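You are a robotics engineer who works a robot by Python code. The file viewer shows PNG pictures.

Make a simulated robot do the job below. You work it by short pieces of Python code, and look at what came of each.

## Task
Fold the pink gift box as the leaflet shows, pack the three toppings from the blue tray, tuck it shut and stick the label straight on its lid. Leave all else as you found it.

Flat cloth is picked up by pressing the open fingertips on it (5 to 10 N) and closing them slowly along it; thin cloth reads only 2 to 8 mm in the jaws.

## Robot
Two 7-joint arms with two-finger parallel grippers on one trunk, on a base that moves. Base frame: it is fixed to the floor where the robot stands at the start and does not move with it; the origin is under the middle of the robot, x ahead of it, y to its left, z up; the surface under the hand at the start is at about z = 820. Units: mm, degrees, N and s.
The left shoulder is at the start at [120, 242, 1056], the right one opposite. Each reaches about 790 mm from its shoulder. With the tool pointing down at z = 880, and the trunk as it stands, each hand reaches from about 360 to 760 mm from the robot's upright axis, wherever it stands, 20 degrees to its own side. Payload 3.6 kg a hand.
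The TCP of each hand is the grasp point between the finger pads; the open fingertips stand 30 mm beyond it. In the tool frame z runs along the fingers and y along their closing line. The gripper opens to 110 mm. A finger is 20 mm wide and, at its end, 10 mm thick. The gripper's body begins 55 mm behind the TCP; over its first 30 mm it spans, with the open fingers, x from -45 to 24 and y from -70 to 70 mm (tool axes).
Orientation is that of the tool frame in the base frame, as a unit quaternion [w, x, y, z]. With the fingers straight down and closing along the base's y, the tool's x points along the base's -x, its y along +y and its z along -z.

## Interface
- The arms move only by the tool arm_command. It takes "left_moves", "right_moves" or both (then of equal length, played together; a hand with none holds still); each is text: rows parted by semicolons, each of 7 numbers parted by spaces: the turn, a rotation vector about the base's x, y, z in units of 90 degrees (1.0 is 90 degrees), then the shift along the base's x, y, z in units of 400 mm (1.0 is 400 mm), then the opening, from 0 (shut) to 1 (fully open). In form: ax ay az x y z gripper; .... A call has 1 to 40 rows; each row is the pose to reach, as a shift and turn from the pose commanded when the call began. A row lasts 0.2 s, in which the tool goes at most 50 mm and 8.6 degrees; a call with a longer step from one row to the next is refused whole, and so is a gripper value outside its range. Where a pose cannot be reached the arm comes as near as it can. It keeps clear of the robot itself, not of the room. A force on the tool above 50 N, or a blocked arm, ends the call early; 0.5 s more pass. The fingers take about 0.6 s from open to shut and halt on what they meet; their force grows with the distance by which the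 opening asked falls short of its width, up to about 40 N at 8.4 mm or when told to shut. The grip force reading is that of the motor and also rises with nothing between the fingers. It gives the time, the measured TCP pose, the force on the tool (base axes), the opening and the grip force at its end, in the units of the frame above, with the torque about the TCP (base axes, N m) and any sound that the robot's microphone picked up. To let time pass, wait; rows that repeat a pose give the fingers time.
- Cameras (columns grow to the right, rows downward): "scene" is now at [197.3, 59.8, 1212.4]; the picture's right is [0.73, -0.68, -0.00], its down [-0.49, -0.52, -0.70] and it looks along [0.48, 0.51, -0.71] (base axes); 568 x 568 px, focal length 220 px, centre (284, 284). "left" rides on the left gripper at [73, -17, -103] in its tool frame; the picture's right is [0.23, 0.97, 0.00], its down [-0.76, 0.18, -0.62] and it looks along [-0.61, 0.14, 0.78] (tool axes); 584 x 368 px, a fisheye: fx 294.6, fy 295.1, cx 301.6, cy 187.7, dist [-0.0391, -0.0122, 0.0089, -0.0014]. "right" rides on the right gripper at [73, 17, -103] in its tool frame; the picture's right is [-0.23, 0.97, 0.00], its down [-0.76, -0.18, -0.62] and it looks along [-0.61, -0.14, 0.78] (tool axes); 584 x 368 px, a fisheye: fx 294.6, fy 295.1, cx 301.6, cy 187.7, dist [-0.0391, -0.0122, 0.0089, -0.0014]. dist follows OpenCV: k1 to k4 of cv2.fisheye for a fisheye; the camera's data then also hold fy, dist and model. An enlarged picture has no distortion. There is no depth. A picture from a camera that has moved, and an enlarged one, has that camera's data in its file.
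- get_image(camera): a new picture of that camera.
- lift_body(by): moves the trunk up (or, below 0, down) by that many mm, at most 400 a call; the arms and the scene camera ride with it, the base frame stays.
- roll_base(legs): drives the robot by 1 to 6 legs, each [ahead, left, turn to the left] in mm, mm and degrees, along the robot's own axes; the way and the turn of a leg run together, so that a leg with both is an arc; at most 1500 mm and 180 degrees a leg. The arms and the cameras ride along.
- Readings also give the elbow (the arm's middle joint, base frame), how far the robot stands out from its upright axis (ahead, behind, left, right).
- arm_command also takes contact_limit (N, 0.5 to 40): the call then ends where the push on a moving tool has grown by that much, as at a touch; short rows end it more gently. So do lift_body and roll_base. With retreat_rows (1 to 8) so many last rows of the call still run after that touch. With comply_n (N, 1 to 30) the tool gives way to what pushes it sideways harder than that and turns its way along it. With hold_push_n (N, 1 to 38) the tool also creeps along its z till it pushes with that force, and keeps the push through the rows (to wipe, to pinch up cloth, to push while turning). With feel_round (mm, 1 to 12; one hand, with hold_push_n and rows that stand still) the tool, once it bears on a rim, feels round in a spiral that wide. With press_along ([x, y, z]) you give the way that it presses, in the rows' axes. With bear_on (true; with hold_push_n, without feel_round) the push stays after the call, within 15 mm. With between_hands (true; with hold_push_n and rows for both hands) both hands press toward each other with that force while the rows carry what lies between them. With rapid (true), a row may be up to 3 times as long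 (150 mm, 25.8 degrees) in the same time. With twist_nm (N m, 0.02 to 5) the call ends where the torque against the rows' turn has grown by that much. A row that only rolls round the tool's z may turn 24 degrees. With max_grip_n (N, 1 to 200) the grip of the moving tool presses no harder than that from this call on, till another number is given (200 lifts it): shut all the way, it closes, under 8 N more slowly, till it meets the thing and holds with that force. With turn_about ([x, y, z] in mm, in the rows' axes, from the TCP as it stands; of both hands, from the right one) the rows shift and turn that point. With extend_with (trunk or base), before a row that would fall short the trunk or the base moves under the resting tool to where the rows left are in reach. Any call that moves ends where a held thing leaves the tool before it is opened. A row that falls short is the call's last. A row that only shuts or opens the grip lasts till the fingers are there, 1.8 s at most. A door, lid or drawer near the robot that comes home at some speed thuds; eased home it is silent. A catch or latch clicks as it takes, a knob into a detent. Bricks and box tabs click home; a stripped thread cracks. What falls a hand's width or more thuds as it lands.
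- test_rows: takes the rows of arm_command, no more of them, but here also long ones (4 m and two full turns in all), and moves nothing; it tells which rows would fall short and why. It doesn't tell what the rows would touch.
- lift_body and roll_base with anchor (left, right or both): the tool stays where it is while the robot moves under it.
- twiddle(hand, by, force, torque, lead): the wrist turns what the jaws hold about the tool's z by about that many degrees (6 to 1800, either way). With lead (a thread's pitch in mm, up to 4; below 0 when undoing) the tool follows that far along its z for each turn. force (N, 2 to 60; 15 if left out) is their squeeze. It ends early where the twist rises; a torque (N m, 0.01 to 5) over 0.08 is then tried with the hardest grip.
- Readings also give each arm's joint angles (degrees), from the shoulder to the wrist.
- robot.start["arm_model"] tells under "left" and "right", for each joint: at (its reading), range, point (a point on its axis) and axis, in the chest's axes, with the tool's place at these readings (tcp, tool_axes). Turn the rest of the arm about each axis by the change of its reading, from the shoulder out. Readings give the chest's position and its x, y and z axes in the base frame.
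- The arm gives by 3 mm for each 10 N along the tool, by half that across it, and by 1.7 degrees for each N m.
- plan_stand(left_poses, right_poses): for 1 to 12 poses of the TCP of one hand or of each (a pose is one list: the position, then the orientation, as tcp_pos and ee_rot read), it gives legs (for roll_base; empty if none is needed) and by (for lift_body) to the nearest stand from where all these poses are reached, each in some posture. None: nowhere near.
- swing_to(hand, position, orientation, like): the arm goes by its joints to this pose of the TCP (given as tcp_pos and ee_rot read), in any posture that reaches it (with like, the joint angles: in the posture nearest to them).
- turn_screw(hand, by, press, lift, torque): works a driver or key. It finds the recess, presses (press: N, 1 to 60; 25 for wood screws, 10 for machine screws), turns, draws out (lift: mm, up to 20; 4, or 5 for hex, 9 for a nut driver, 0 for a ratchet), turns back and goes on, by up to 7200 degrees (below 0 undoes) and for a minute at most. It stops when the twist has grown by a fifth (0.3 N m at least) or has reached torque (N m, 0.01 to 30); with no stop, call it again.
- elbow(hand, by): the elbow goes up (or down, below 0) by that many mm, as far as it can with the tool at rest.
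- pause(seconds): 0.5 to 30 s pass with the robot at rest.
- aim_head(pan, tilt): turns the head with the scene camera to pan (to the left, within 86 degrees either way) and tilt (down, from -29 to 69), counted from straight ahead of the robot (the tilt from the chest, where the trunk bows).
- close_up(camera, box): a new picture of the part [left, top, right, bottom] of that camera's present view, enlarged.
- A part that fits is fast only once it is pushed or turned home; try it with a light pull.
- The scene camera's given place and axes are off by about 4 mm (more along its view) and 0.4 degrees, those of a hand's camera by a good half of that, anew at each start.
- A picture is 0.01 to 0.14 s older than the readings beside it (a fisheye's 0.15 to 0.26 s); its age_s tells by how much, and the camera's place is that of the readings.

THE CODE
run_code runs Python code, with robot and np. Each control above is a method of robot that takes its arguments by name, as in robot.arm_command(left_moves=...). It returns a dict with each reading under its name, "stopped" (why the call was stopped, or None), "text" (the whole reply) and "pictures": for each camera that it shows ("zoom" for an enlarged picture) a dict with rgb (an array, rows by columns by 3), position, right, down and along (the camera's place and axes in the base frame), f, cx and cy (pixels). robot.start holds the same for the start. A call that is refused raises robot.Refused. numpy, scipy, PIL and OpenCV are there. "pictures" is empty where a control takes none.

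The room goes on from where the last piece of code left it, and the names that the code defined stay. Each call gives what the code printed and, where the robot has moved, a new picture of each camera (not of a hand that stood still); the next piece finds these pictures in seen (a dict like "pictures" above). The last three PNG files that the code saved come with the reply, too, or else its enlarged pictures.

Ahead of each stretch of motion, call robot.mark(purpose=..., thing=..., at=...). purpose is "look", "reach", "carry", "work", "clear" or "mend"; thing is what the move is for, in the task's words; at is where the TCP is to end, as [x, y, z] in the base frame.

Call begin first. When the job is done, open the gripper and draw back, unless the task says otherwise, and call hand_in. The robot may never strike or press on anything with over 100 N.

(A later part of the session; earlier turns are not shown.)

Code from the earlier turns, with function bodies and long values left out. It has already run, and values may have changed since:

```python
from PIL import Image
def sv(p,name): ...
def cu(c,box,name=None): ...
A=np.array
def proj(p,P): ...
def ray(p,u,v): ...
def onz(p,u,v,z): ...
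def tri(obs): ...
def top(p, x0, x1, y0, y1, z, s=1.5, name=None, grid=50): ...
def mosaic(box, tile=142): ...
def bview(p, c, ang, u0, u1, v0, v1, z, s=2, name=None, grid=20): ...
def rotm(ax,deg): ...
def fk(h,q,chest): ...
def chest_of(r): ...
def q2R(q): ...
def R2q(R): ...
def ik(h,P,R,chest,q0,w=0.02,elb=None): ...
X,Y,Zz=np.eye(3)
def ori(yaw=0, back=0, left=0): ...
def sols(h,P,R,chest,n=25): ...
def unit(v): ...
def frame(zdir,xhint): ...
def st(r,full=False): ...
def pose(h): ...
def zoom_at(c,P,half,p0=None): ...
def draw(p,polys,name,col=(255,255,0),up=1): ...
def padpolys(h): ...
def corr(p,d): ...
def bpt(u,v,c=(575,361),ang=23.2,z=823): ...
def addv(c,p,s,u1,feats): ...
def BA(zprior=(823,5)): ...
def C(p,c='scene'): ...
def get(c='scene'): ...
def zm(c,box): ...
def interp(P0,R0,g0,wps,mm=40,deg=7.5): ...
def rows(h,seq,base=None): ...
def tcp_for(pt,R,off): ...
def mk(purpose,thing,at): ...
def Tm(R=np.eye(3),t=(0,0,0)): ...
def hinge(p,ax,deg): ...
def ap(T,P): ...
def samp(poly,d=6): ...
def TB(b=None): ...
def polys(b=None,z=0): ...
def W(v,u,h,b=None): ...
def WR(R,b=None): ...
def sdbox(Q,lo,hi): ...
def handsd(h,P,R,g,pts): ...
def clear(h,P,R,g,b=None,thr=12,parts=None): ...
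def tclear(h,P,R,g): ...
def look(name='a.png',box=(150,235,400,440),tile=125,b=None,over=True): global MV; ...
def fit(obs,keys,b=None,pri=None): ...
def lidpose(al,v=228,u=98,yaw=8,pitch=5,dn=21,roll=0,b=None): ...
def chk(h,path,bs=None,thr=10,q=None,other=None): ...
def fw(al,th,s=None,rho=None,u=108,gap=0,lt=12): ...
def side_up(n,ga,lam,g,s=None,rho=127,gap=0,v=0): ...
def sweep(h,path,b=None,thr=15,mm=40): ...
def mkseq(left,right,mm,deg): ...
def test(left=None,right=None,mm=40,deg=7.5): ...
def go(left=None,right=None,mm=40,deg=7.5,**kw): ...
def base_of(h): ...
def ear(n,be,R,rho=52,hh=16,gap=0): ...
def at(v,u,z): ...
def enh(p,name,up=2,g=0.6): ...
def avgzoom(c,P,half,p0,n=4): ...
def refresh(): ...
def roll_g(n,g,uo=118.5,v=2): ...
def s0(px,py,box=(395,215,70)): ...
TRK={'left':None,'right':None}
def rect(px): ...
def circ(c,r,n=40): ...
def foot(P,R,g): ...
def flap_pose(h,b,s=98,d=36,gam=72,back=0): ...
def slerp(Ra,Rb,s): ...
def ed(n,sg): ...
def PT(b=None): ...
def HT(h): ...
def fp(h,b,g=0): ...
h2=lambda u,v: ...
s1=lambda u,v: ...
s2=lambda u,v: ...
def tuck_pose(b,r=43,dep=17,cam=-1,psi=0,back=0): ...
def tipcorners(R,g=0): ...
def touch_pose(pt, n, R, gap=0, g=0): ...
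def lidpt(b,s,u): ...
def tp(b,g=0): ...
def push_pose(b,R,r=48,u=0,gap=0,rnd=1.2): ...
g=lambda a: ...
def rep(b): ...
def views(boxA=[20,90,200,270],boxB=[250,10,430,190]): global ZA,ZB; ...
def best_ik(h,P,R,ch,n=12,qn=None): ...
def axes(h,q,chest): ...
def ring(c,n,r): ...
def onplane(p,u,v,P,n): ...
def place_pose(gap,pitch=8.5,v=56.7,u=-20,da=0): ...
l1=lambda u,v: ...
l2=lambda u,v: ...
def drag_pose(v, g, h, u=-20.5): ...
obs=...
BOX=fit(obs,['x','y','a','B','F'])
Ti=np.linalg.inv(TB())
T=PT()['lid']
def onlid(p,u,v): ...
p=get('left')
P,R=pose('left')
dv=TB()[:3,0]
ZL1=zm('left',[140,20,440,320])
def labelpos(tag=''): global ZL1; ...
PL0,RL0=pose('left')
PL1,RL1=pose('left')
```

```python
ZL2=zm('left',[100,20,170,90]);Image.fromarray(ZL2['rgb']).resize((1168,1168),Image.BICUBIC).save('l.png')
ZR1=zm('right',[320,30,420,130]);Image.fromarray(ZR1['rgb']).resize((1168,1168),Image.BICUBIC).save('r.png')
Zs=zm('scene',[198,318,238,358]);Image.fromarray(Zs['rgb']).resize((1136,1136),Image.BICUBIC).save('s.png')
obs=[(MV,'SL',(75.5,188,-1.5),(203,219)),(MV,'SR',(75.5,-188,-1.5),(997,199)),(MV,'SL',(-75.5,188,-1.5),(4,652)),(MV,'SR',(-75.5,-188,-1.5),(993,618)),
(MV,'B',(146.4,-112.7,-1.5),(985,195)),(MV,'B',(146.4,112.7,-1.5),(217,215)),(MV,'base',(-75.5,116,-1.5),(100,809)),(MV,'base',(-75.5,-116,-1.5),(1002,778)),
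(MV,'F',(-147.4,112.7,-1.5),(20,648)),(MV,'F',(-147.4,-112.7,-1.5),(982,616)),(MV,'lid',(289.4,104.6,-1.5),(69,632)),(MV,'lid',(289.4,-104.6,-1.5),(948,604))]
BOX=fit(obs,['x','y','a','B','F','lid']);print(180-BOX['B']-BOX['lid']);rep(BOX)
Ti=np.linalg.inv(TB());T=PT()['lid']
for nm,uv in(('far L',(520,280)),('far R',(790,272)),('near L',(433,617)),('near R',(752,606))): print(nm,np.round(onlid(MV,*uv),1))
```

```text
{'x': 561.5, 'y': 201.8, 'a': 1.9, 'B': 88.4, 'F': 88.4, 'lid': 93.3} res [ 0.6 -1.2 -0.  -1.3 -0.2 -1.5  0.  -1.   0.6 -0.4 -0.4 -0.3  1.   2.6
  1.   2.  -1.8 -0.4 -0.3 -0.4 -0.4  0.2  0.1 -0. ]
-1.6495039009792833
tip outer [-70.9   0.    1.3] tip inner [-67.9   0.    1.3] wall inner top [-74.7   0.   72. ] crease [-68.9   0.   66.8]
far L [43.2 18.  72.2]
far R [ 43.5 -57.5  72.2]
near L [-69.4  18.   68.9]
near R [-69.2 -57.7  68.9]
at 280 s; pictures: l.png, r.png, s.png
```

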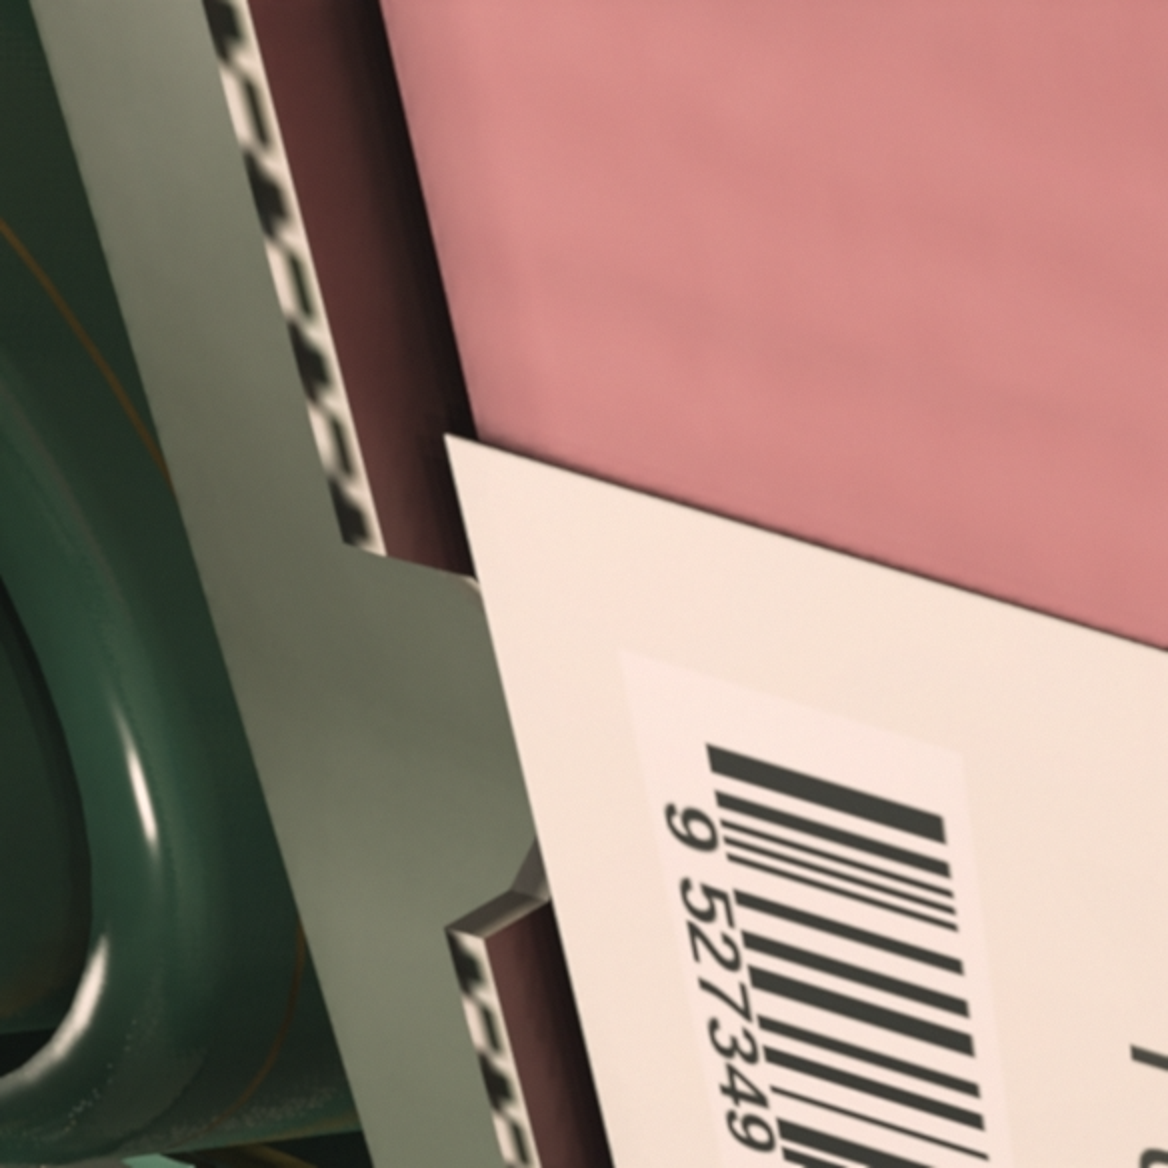

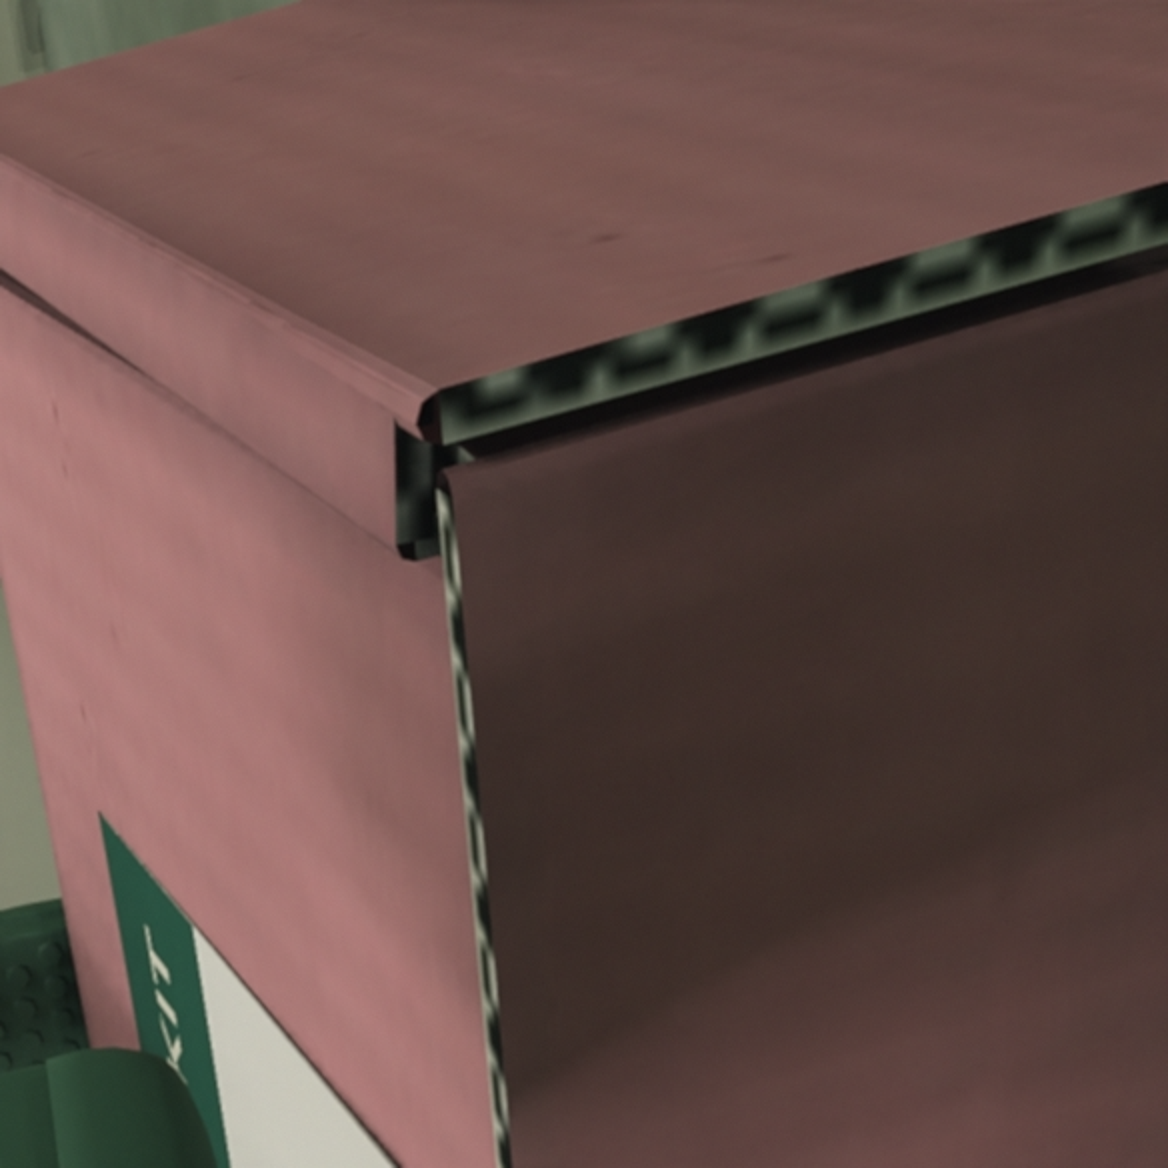

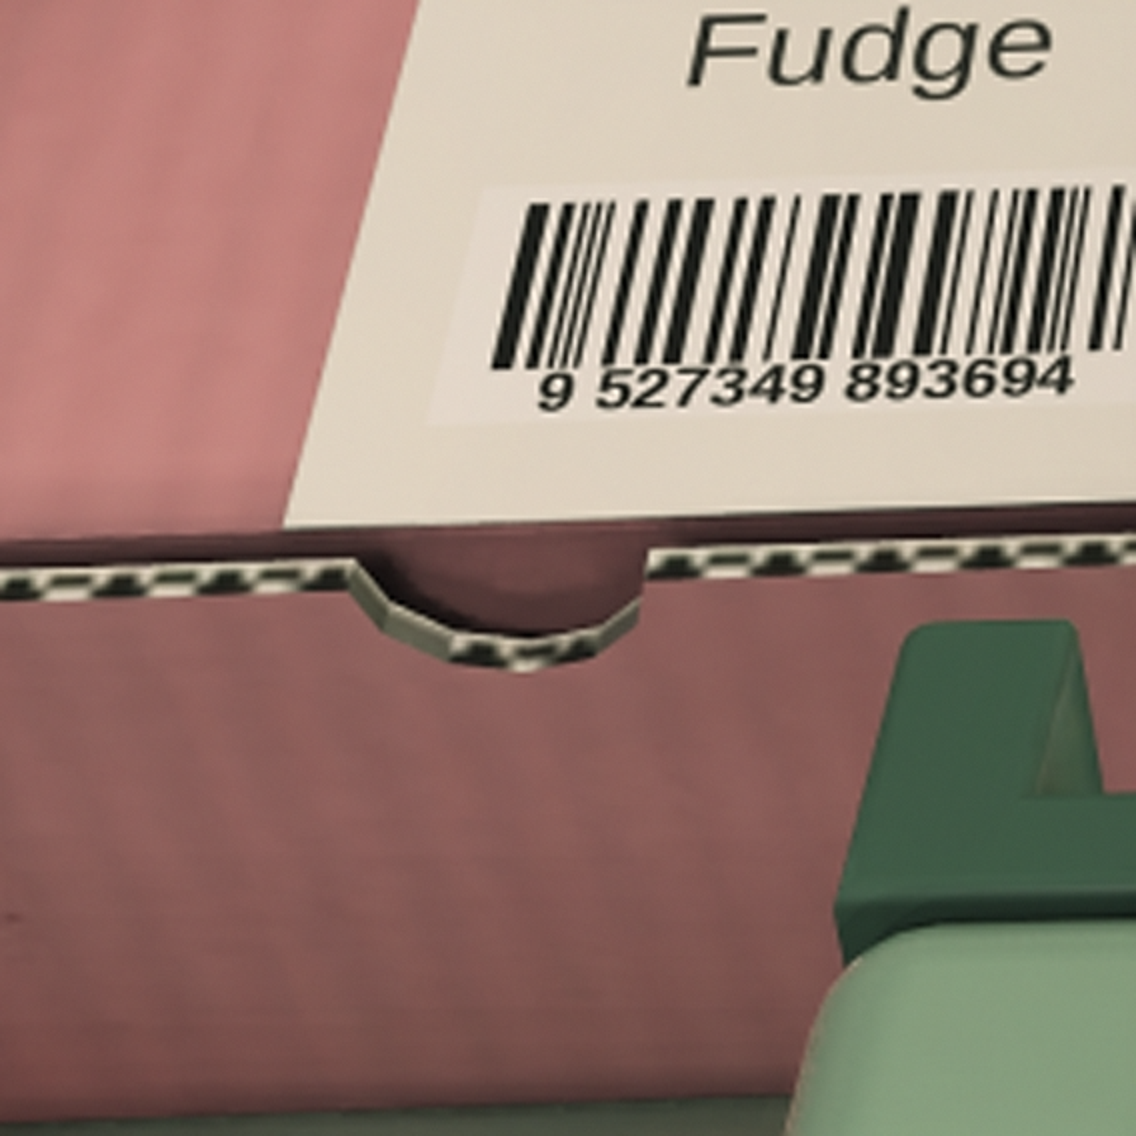

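```python
TRK['left']=None
PL0,RL0=pose('left');dv=TB()[:3,0]
print([np.round(ap(Ti,PL0+RL0@A([0,s*22.5,30])),1) for s in(1,-1)])
Pa=PL0+A([0,0,7])+dv*1.5
Pb_=PL0-dv*16.5+A([0,0,1.5])
mk('mend','label',PL0-dv*8)
r=go(left=[(Pa,RL0,44,2),(Pb_,RL0,80,3)])
r=go(left=[(Pb_+A([0,0,-8]),RL0,80,2),(Pb_+A([0,0,-8]),RL0,80,4)],hold_push_n=20)
PL1,RL1=pose('left')
print([np.round(ap(Ti,PL1+RL1@A([0,s*40,30])),1) for s in(1,-1)])
r=go(left=[(PL1+dv*9+A([0,0,2.4]),RL1,58,3),(PL1+dv*9+A([0,0,2.4]),RL1,58,1)])
labelpos()
```

```text
[array([ 77.4, -20.7,  61. ]), array([ 33.5, -20.4,  70.8])]
time_s: 281.0 | left_tcp_pos: [608.8, 183.1, 914.1] | left_force: [-0.6, 0.0, 0.3] | left_opening: 80.4 | left_gripper_force: 0.0 | left_joint angles: [93.6, 12.1, -73.1, 53.2, 131.3, -134.7, 1.9] | right_tcp_pos: [451.9, 115.8, 932.9] | right_force: [-0.8, -0.5, 0.3] | right_opening: 12.1 | stops so far: 1, the hardest at 87 N
    left off [ 1.2  0.8 -5. ] 0.9
time_s: 282.3 | left_tcp_pos: [607.5, 182.8, 911.3] | left_force: [-0.9, 1.8, 19.7] | left_mean force: [0.8, 2.11, 22.12] | left_opening: 80.8 | left_gripper_force: 2.4 | left_joint angles: [93.4, 11.1, -73.0, 50.5, 132.0, -135.4, 0.7] | right_tcp_pos: [449.6, 116.1, 933.0] | right_force: [0.1, 0.0, 0.7] | right_mean force: [0.25, -0.03, -0.03] | right_opening: 12.1 | stops so far: 1, the hardest at 87 N
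    left off [-0.1  0.5  0.2] 0.6
[array([ 77.5, -20.5,  50.6]), array([ -0.4, -19.7,  68.7])]
time_s: 283.2 | left_tcp_pos: [613.7, 183.6, 914.1] | left_force: [-8.1, 3.3, 21.3] | left_opening: 61.1 | left_gripper_force: 11.5 | left_joint angles: [93.9, 9.2, -72.4, 46.2, 131.3, -135.8, -1.5] | right_tcp_pos: [450.1, 116.6, 934.7] | right_force: [0.0, 0.6, 0.1] | right_opening: 12.1 | stops so far: 1, the hardest at 87 N
    left off [-2.8  0.5  0.4] 0.1
at 283 s; pictures: scene, left, a.png, l.png
```

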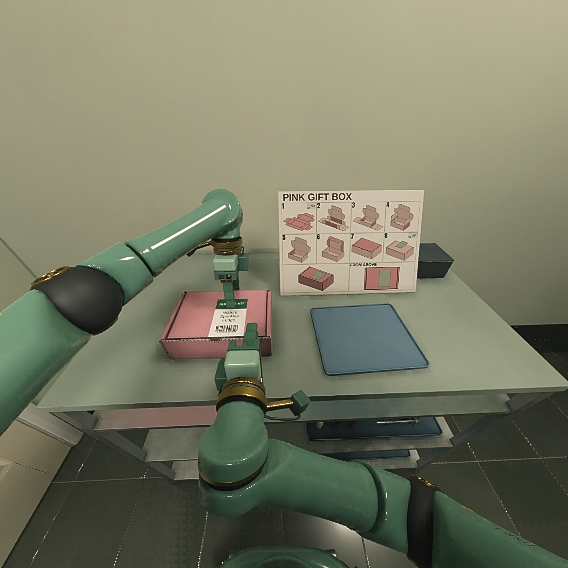

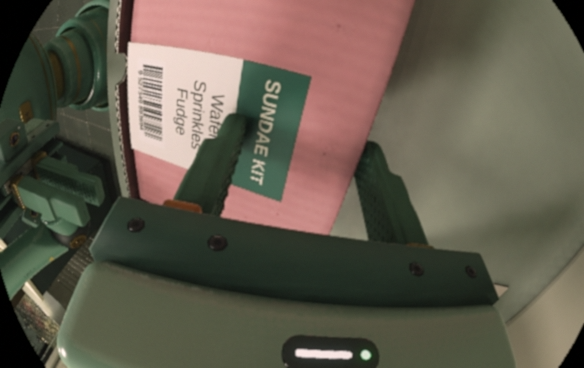

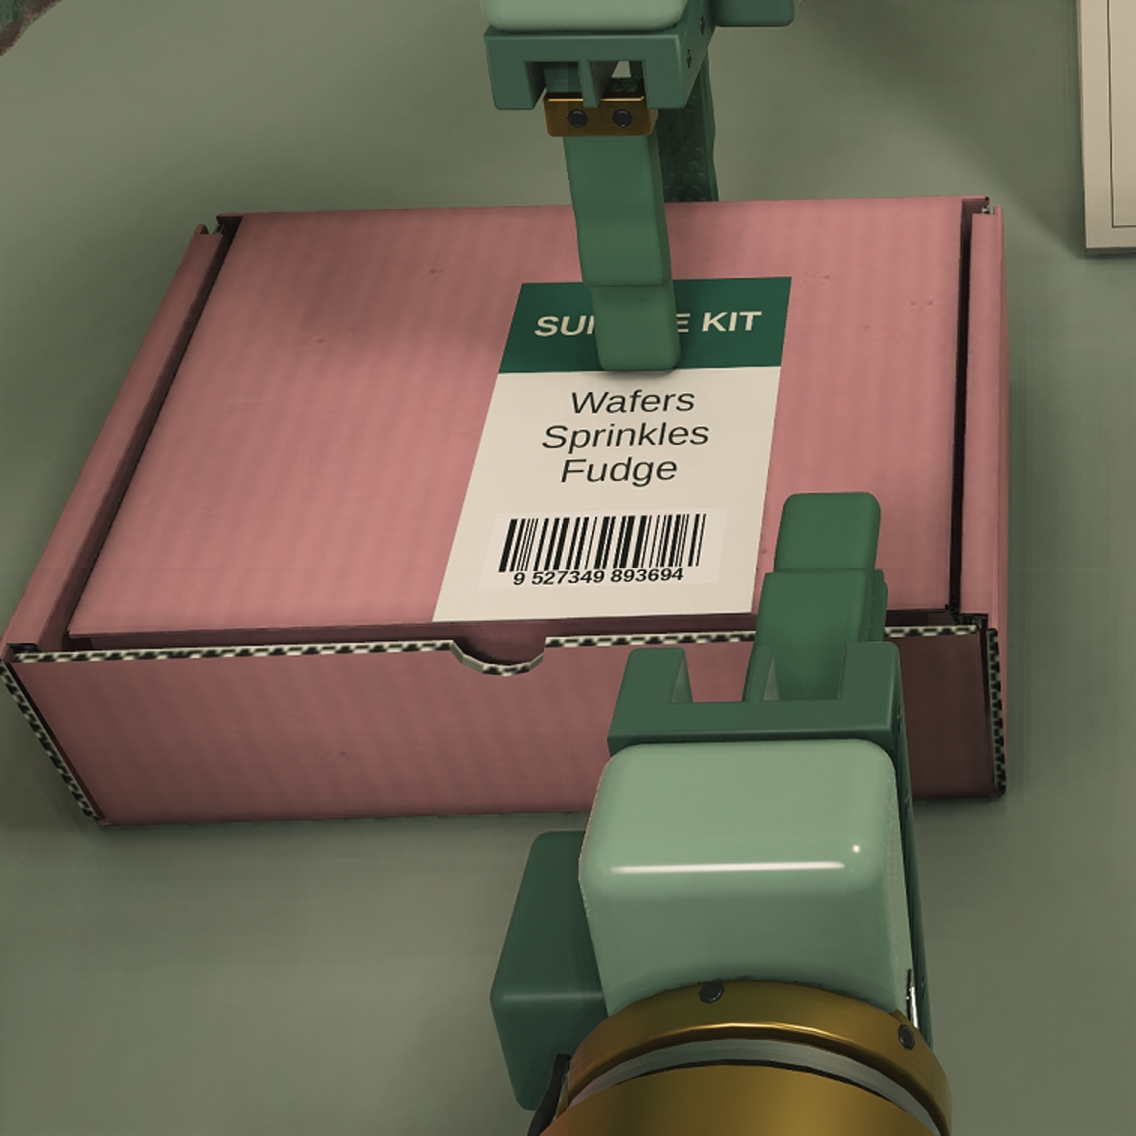

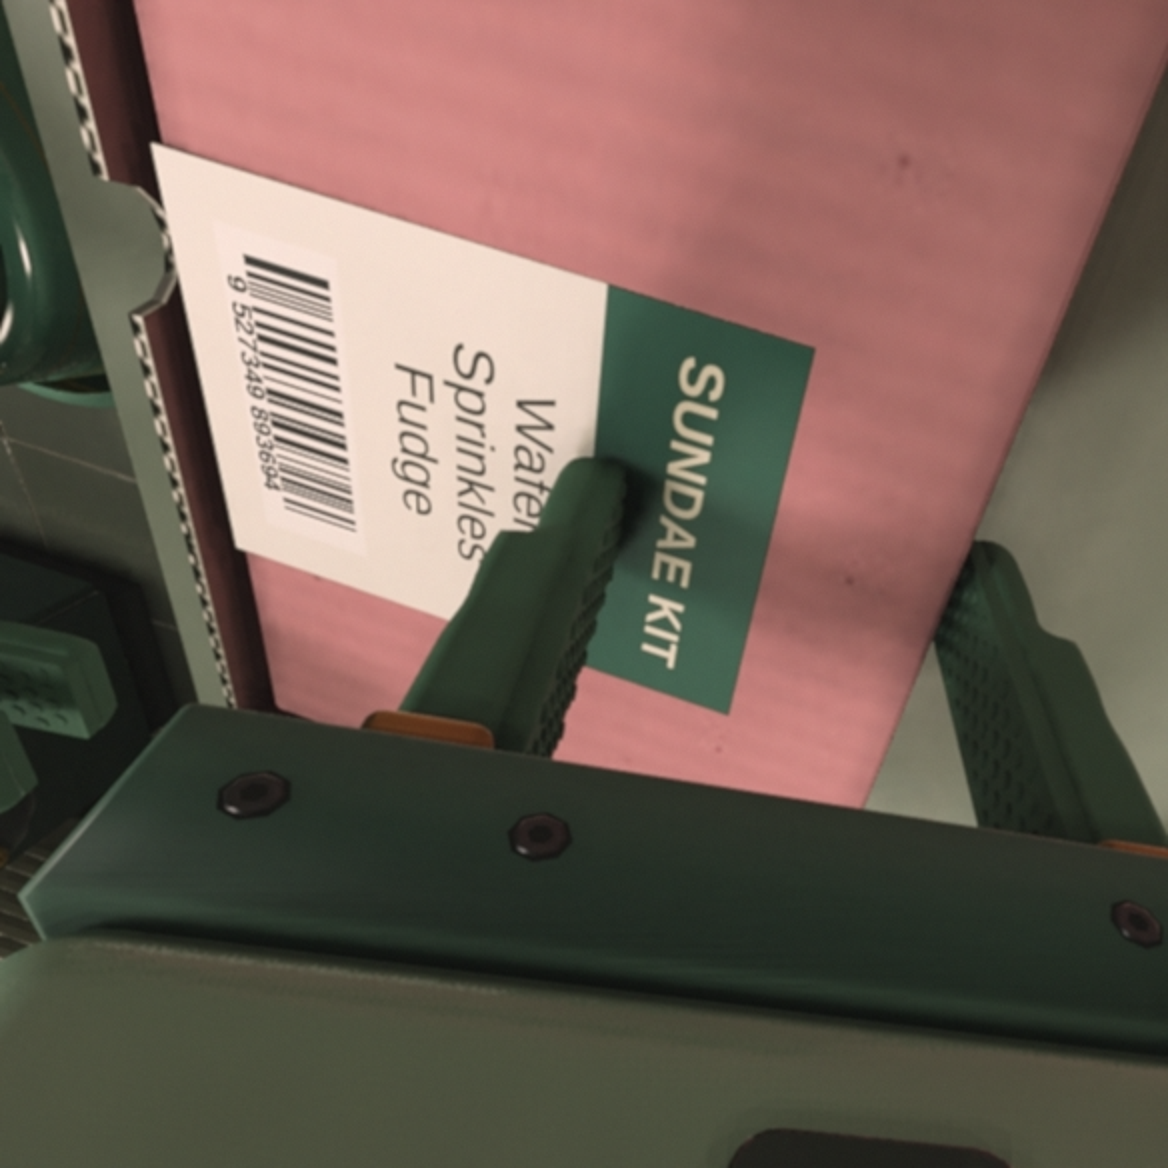

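```python
obs=[(MV,'SL',(75.5,188,-1.5),(201,228)),(MV,'SR',(75.5,-188,-1.5),(998,208)),(MV,'SR',(-75.5,-188,-1.5),(993,631)),
(MV,'B',(146.4,-112.7,-1.5),(986,200)),(MV,'B',(146.4,112.7,-1.5),(219,218)),(MV,'base',(-75.5,116,-1.5),(94,820)),(MV,'base',(-75.5,-116,-1.5),(1001,791)),
(MV,'F',(-147.4,112.7,-1.5),(14,659)),(MV,'F',(-147.4,-112.7,-1.5),(980,629)),(MV,'lid',(289.4,104.6,-1.5),(71,635)),(MV,'lid',(289.4,-104.6,-1.5),(948,610))]
BOX=fit(obs,['x','y','a','B','F','lid']);print(180-BOX['B']-BOX['lid']);rep(BOX)
Ti=np.linalg.inv(TB());T=PT()['lid']
for nm,uv in(('far L',(522,283)),('far R',(791,277)),('near L',(433,621)),('near R',(751,611))): print(nm,np.round(onlid(MV,*uv),1))
TRK['left']=TRK['right']=None
PL0,RL0=pose('left');P0,R0=pose('right');dv=TB()[:3,0]
Re=rotm(Zz,BOX['a'])@ori(0,52,0)
def edge_pose(v,h,u=-20): return W(v,u,h)-Re@A([10,0,30])
Pe=edge_pose(-71.5,80);print(Pe)
pl=[(PL0+A([0,0,5])-dv*2,RL0,61,2),(PL0+A([0,0,11])-dv*4,RL0,61,2)]
pr=[(A([450,150,945]),slerp(R0,Re,0.55),12),(Pe+A([-6,-4,8]),Re,12),(Pe,Re,12)]
sweep('right',pr,thr=10);print(clear('right',edge_pose(-68,67.5),Re,12,BOX,6))
t=test(left=pl,right=pr,deg=8.2)
if 'every row' in t:
    mk('mend','label',edge_pose(-68,68))
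    r=go(left=pl,right=pr,deg=8.2)
    labelpos()
    ZL2=zm('left',[80,30,200,150]);Image.fromarray(ZL2['rgb']).resize((1168,1168),Image.BICUBIC).save('r.png')
```

```text
{'x': 557.6, 'y': 202.4, 'a': 1.7, 'B': 86.4, 'F': 88.1, 'lid': 95.5} res [ 1.  -1.6 -0.3 -1.2 -0.5 -1.1  0.4 -0.6 -0.4 -0.6  1.6  2.1  0.7  1.8
 -1.4 -0.4 -0.3 -0.2 -0.6  0.3 -0.3  0. ]
-1.9704684277668605
tip outer [-68.    0.    0.4] tip inner [-65.    0.    0.4] wall inner top [-75.   0.  72.] crease [-66.4   0.   65.9]
far L [45.9 17.7 71.9]
far R [ 45.6 -57.7  71.9]
near L [-66.7  18.   68. ]
near R [-66.6 -57.7  68. ]
[469.23209711 179.78310576 928.7499518 ]
right sweep {}
{'f+:F': 2.6, 'f-:F': 2.6, 'f+:lid': 0.9, 'f-:lid': 0.9, 'f+:tuck': 0.9, 'f-:tuck': 0.9}
14 rows: every row is in reach
time_s: 287.3 | left_tcp_pos: [612.5, 183.3, 915.4] | left_force: [0.8, 0.6, 0.2] | left_opening: 61.3 | left_gripper_force: 0.1 | left_joint angles: [93.9, 11.3, -72.8, 51.1, 130.9, -134.9, 0.9] | right_tcp_pos: [470.5, 181.6, 926.2] | right_force: [-0.3, 1.0, -0.4] | right_opening: 12.1 | right_gripper_force: 0.0 | right_joint angles: [47.3, -18.0, -63.2, 100.7, 26.6, -134.6, 104.0] | stops so far: 1, the hardest at 87 N
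    left off [ 2.8 -0.2 -9.7] 1.5
    right off [ 1.3  1.8 -2.5] 0.3
at 287 s; pictures: scene, right, a.png, l.png, r.png
```

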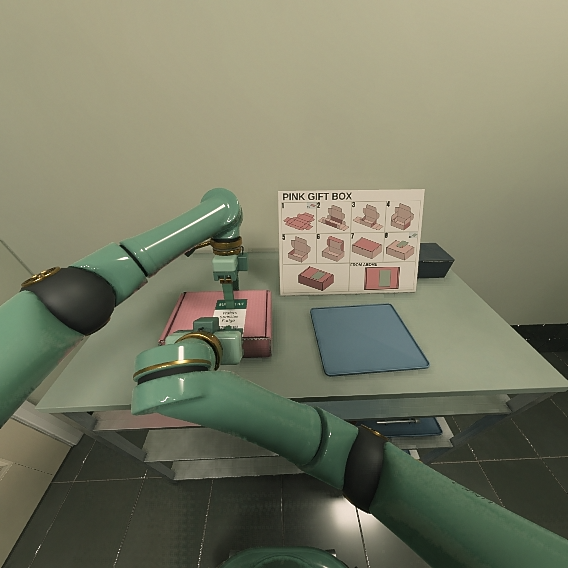

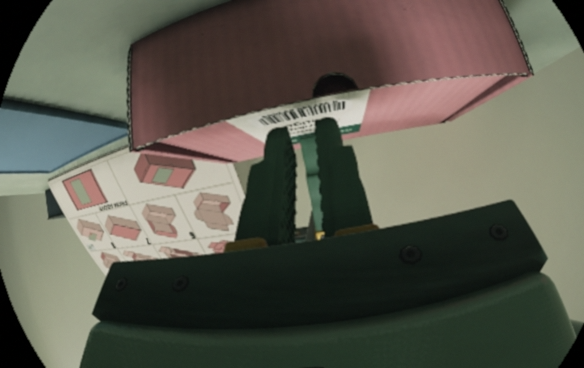

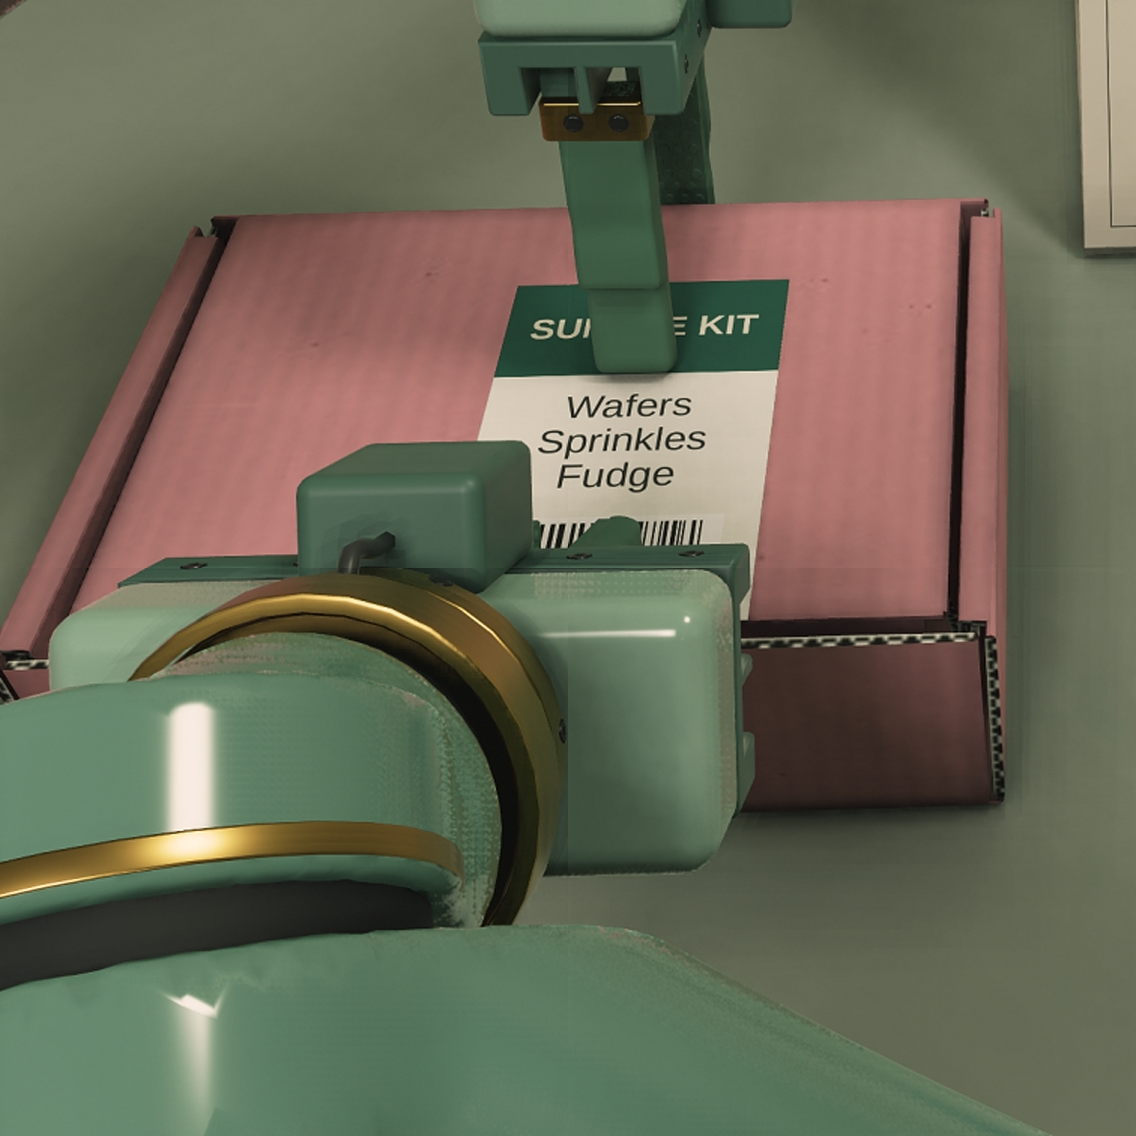

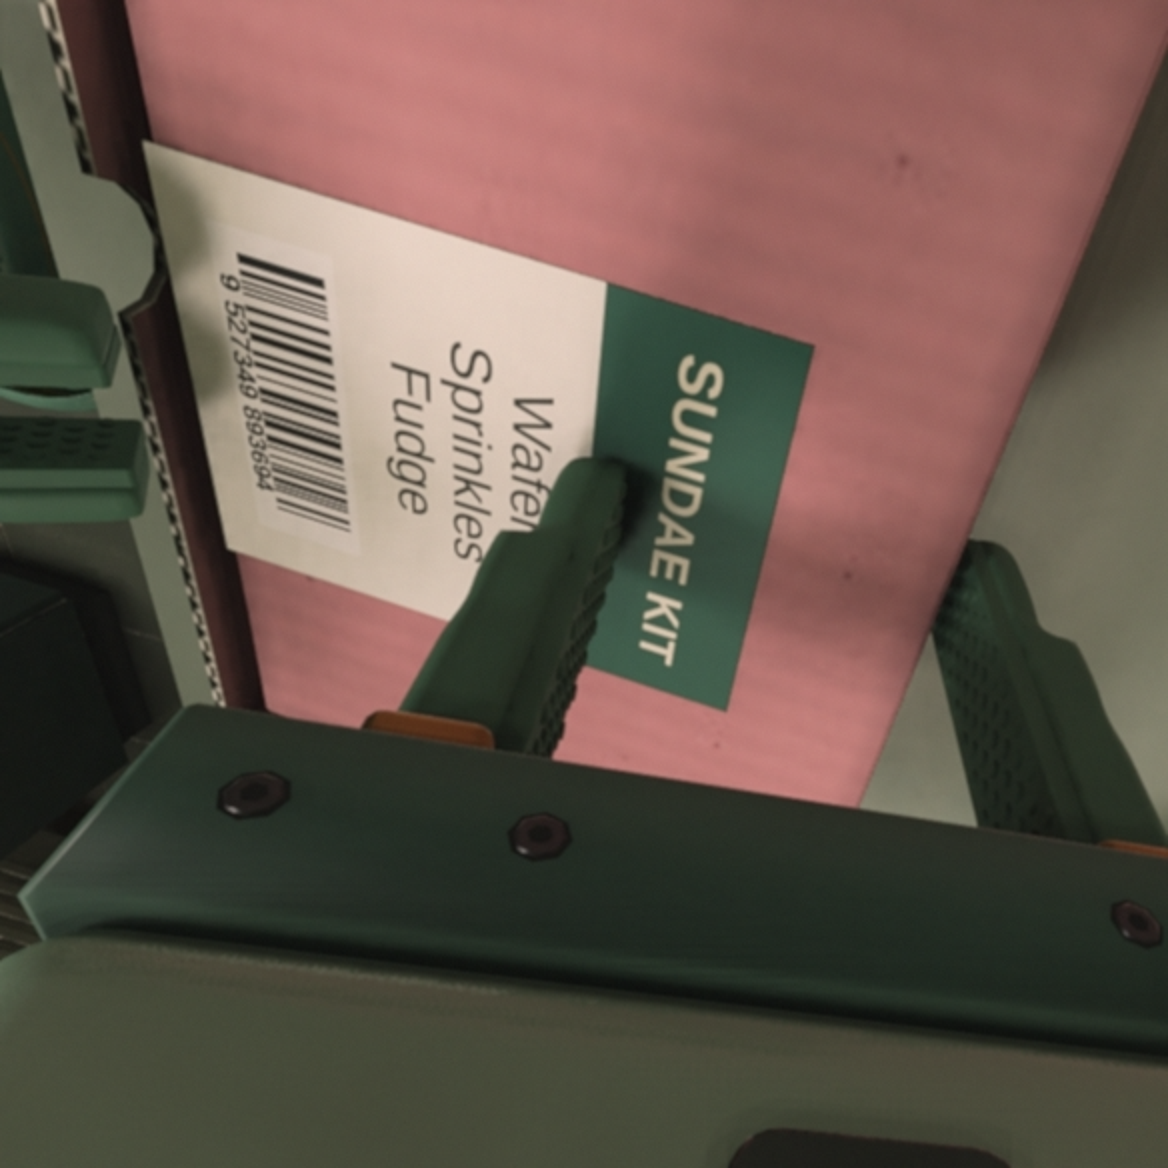

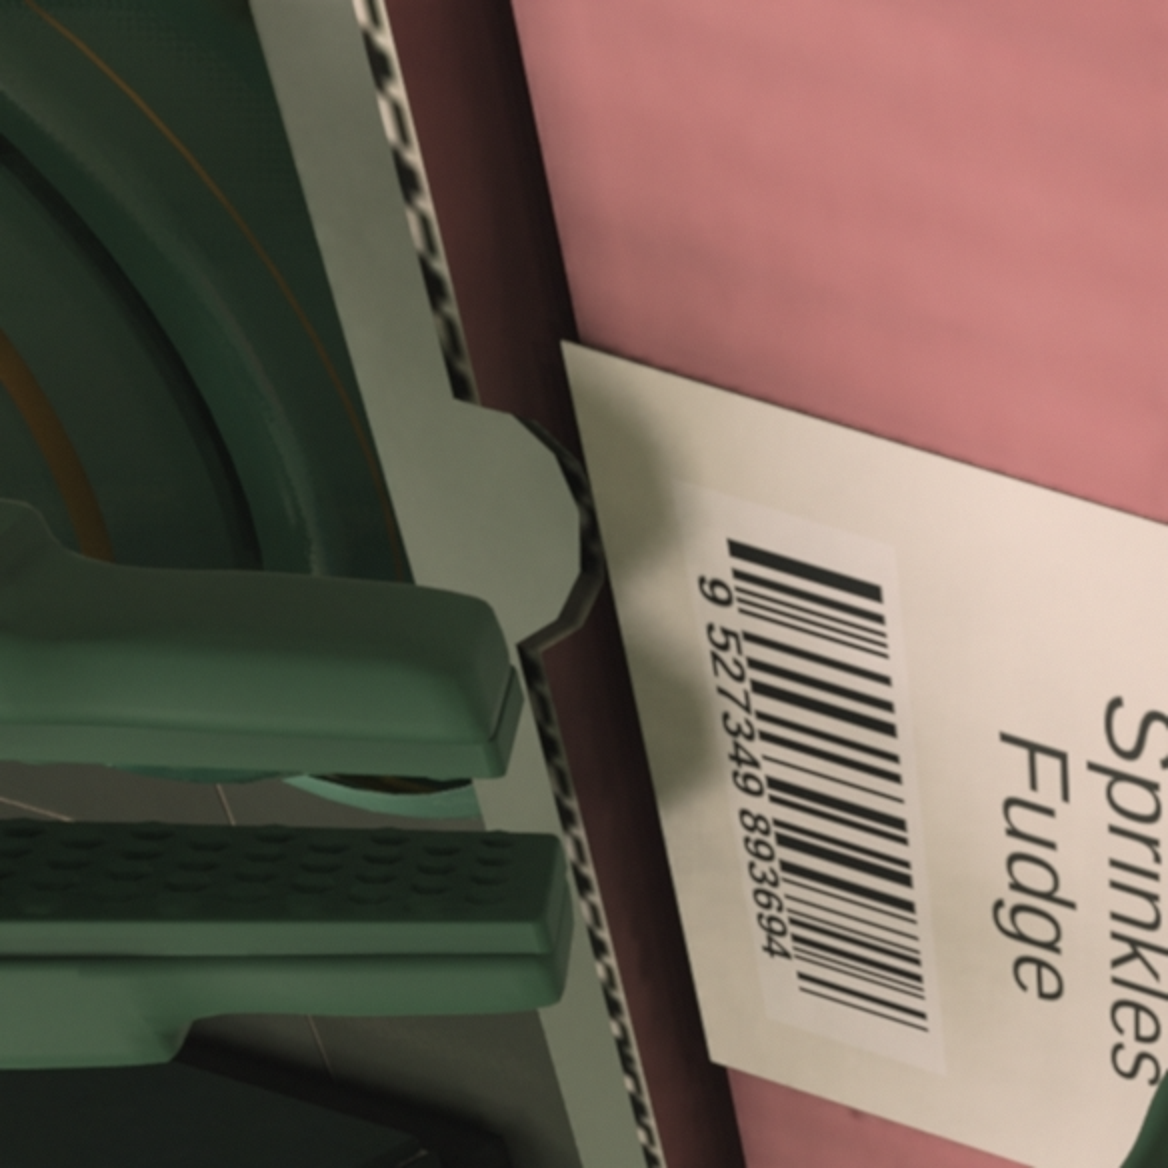

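```python
obs=[(MV,'SL',(75.5,188,-1.5),(196,230)),(MV,'SR',(75.5,-188,-1.5),(997,211)),(MV,'SR',(-75.5,-188,-1.5),(991,638)),
(MV,'B',(146.4,-112.7,-1.5),(984,203)),(MV,'B',(146.4,112.7,-1.5),(214,221)),(MV,'base',(-75.5,-116,-1.5),(999,797)),(MV,'F',(-147.4,-112.7,-1.5),(978,635)),(MV,'lid',(289.4,-104.6,-1.5),(946,615))]
BOX=fit(obs,['x','y','a','B','F'],b=dict(BOX));BOX['lid']=182-BOX['B'];rep(BOX)
Ti=np.linalg.inv(TB());T=PT()['lid']
print('label near R',np.round(onlid(MV,749,617),1))
def tipedge():
    P,R=pose('right');return np.round(ap(Ti,P+R@A([10,0,30])),1)
print(tipedge())
TRK['right']=None
P0,R0=pose('right');e=tipedge()
r=go(right=[(P0+dv*(-69.0-e[0])+A([0,0,72-e[2]]),R0,12,1),(P0+dv*(-68.5-e[0])+A([0,0,62-e[2]]),R0,12,5)],contact_limit=3)
print(tipedge())
def edgeview(name='r.png'):
    global ZL2
    ZL2=zm('left',[90,50,190,150]);Image.fromarray(ZL2['rgb']).resize((1168,1168),Image.BICUBIC).save(name)
edgeview()
ZR1=zm('right',[250,70,350,170]);Image.fromarray(g(ZR1['rgb'])).resize((1168,1168),Image.BICUBIC).save('l.png')
```

```text
{'x': 556.1, 'y': 202.2, 'a': 1.8, 'B': 86.2, 'F': 88.5} res [ 0.2 -0.8 -0.5 -1.1 -0.2 -0.7  0.5 -0.7 -1.  -0.3  1.1  2.4 -0.1 -0.
 -0.1  0.1]
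tip outer [-67.7   0.    0.3] tip inner [-64.7   0.    0.3] wall inner top [-74.5   0.   72. ] crease [-66.1   0.   65.8]
label near R [-65.8 -57.8  67.9]
[-68.8 -17.9  77.4]
time_s: 289.3 | left_tcp_pos: [612.5, 183.2, 915.3] | left_force: [0.1, -0.4, -0.3] | left_opening: 61.3 | right_tcp_pos: [470.2, 180.8, 914.4] | right_force: [0.5, -0.5, -0.1] | right_opening: 12.1 | right_gripper_force: 0.1 | right_joint angles: [46.8, -16.8, -64.4, 100.3, 25.6, -132.5, 104.2] | stops so far: 1, the hardest at 87 N | stopped in row 6 (right hand): the force on the tool changed by as much as was asked; the commanded pose now lies on the row's line, as far along as the tool got
    right off [-0.6 -0.8  3.6] 0.1
[-69.1 -18.7  65.6]
at 289 s; pictures: scene, right, r.png, l.png
```

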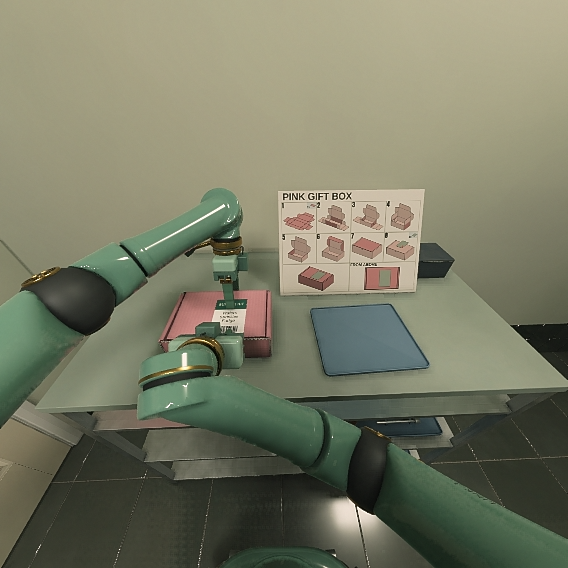

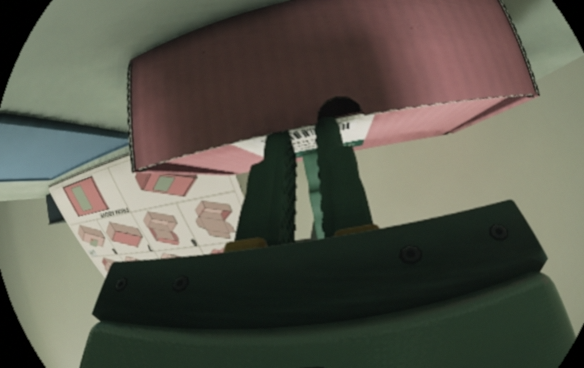

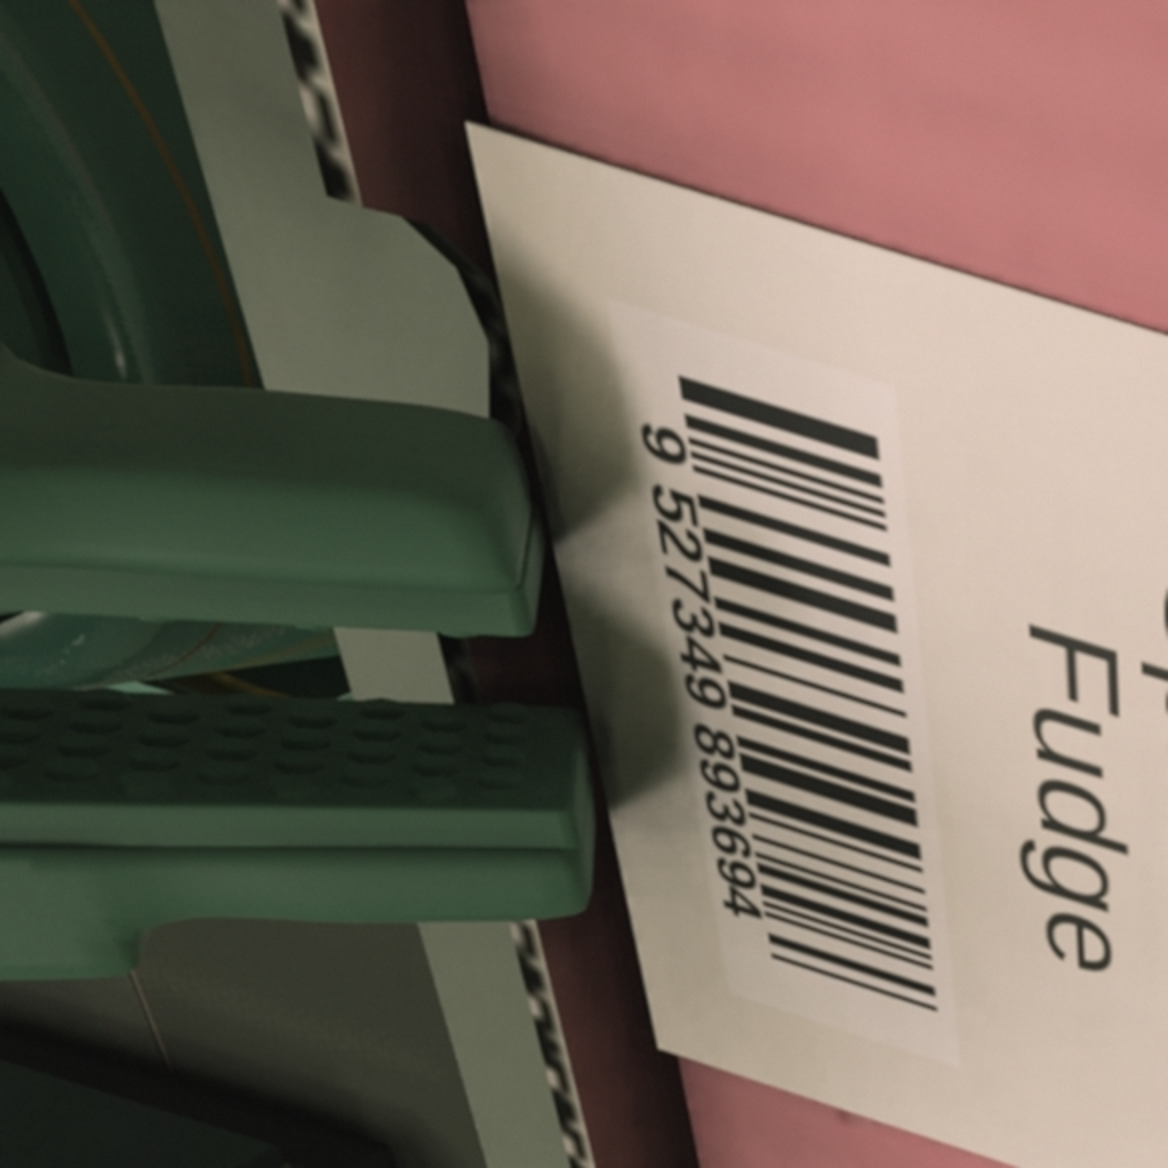

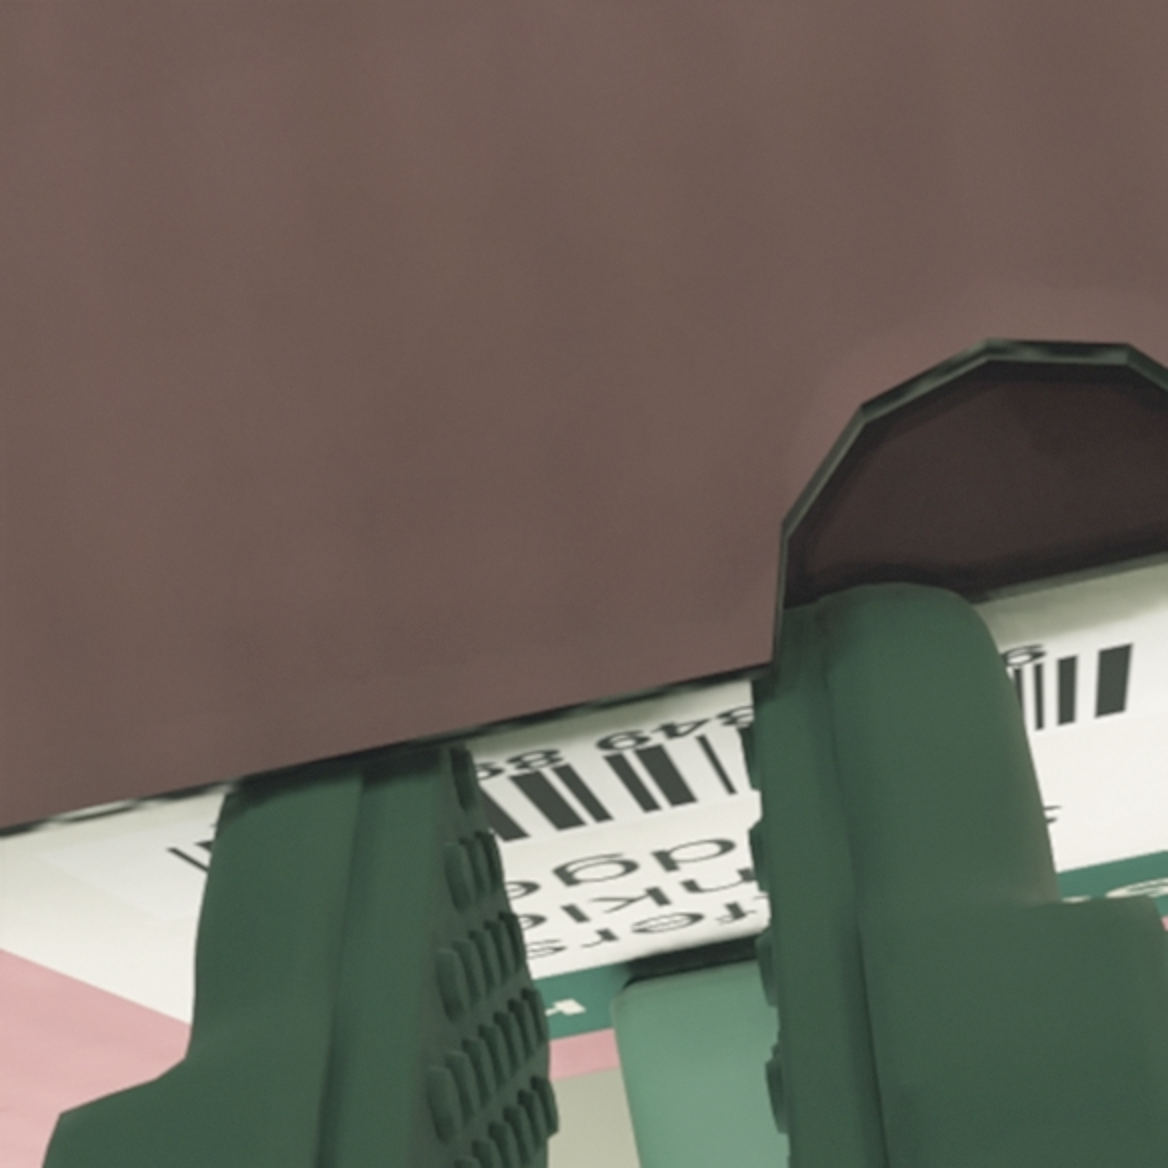

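```python
TRK['right']=None
P0,R0=pose('right')
r=go(right=[(P0+dv*12+A([0,0,-0.8]),R0,12,5)],contact_limit=12)
print(tipedge())
edgeview();labelpos()
```

```text
time_s: 290.8 | left_tcp_pos: [614.9, 182.9, 915.5] | left_force: [0.1, -0.2, 0.9] | left_opening: 61.3 | right_tcp_pos: [474.8, 182.1, 914.1] | right_force: [-0.3, -0.2, 0.1] | right_opening: 12.0 | right_gripper_force: 0.0 | right_joint angles: [47.4, -16.9, -64.0, 99.3, 25.4, -131.6, 103.6] | stops so far: 1, the hardest at 87 N | stopped in row 5 (right hand): the force on the tool changed by as much as was asked; the commanded pose now lies on the row's line, as far along as the tool got
    right off [-7.4  0.9  0.5] 0.2
[-64.4 -17.5  65.3]
at 291 s; pictures: scene, right, r.png, a.png, l.png
```

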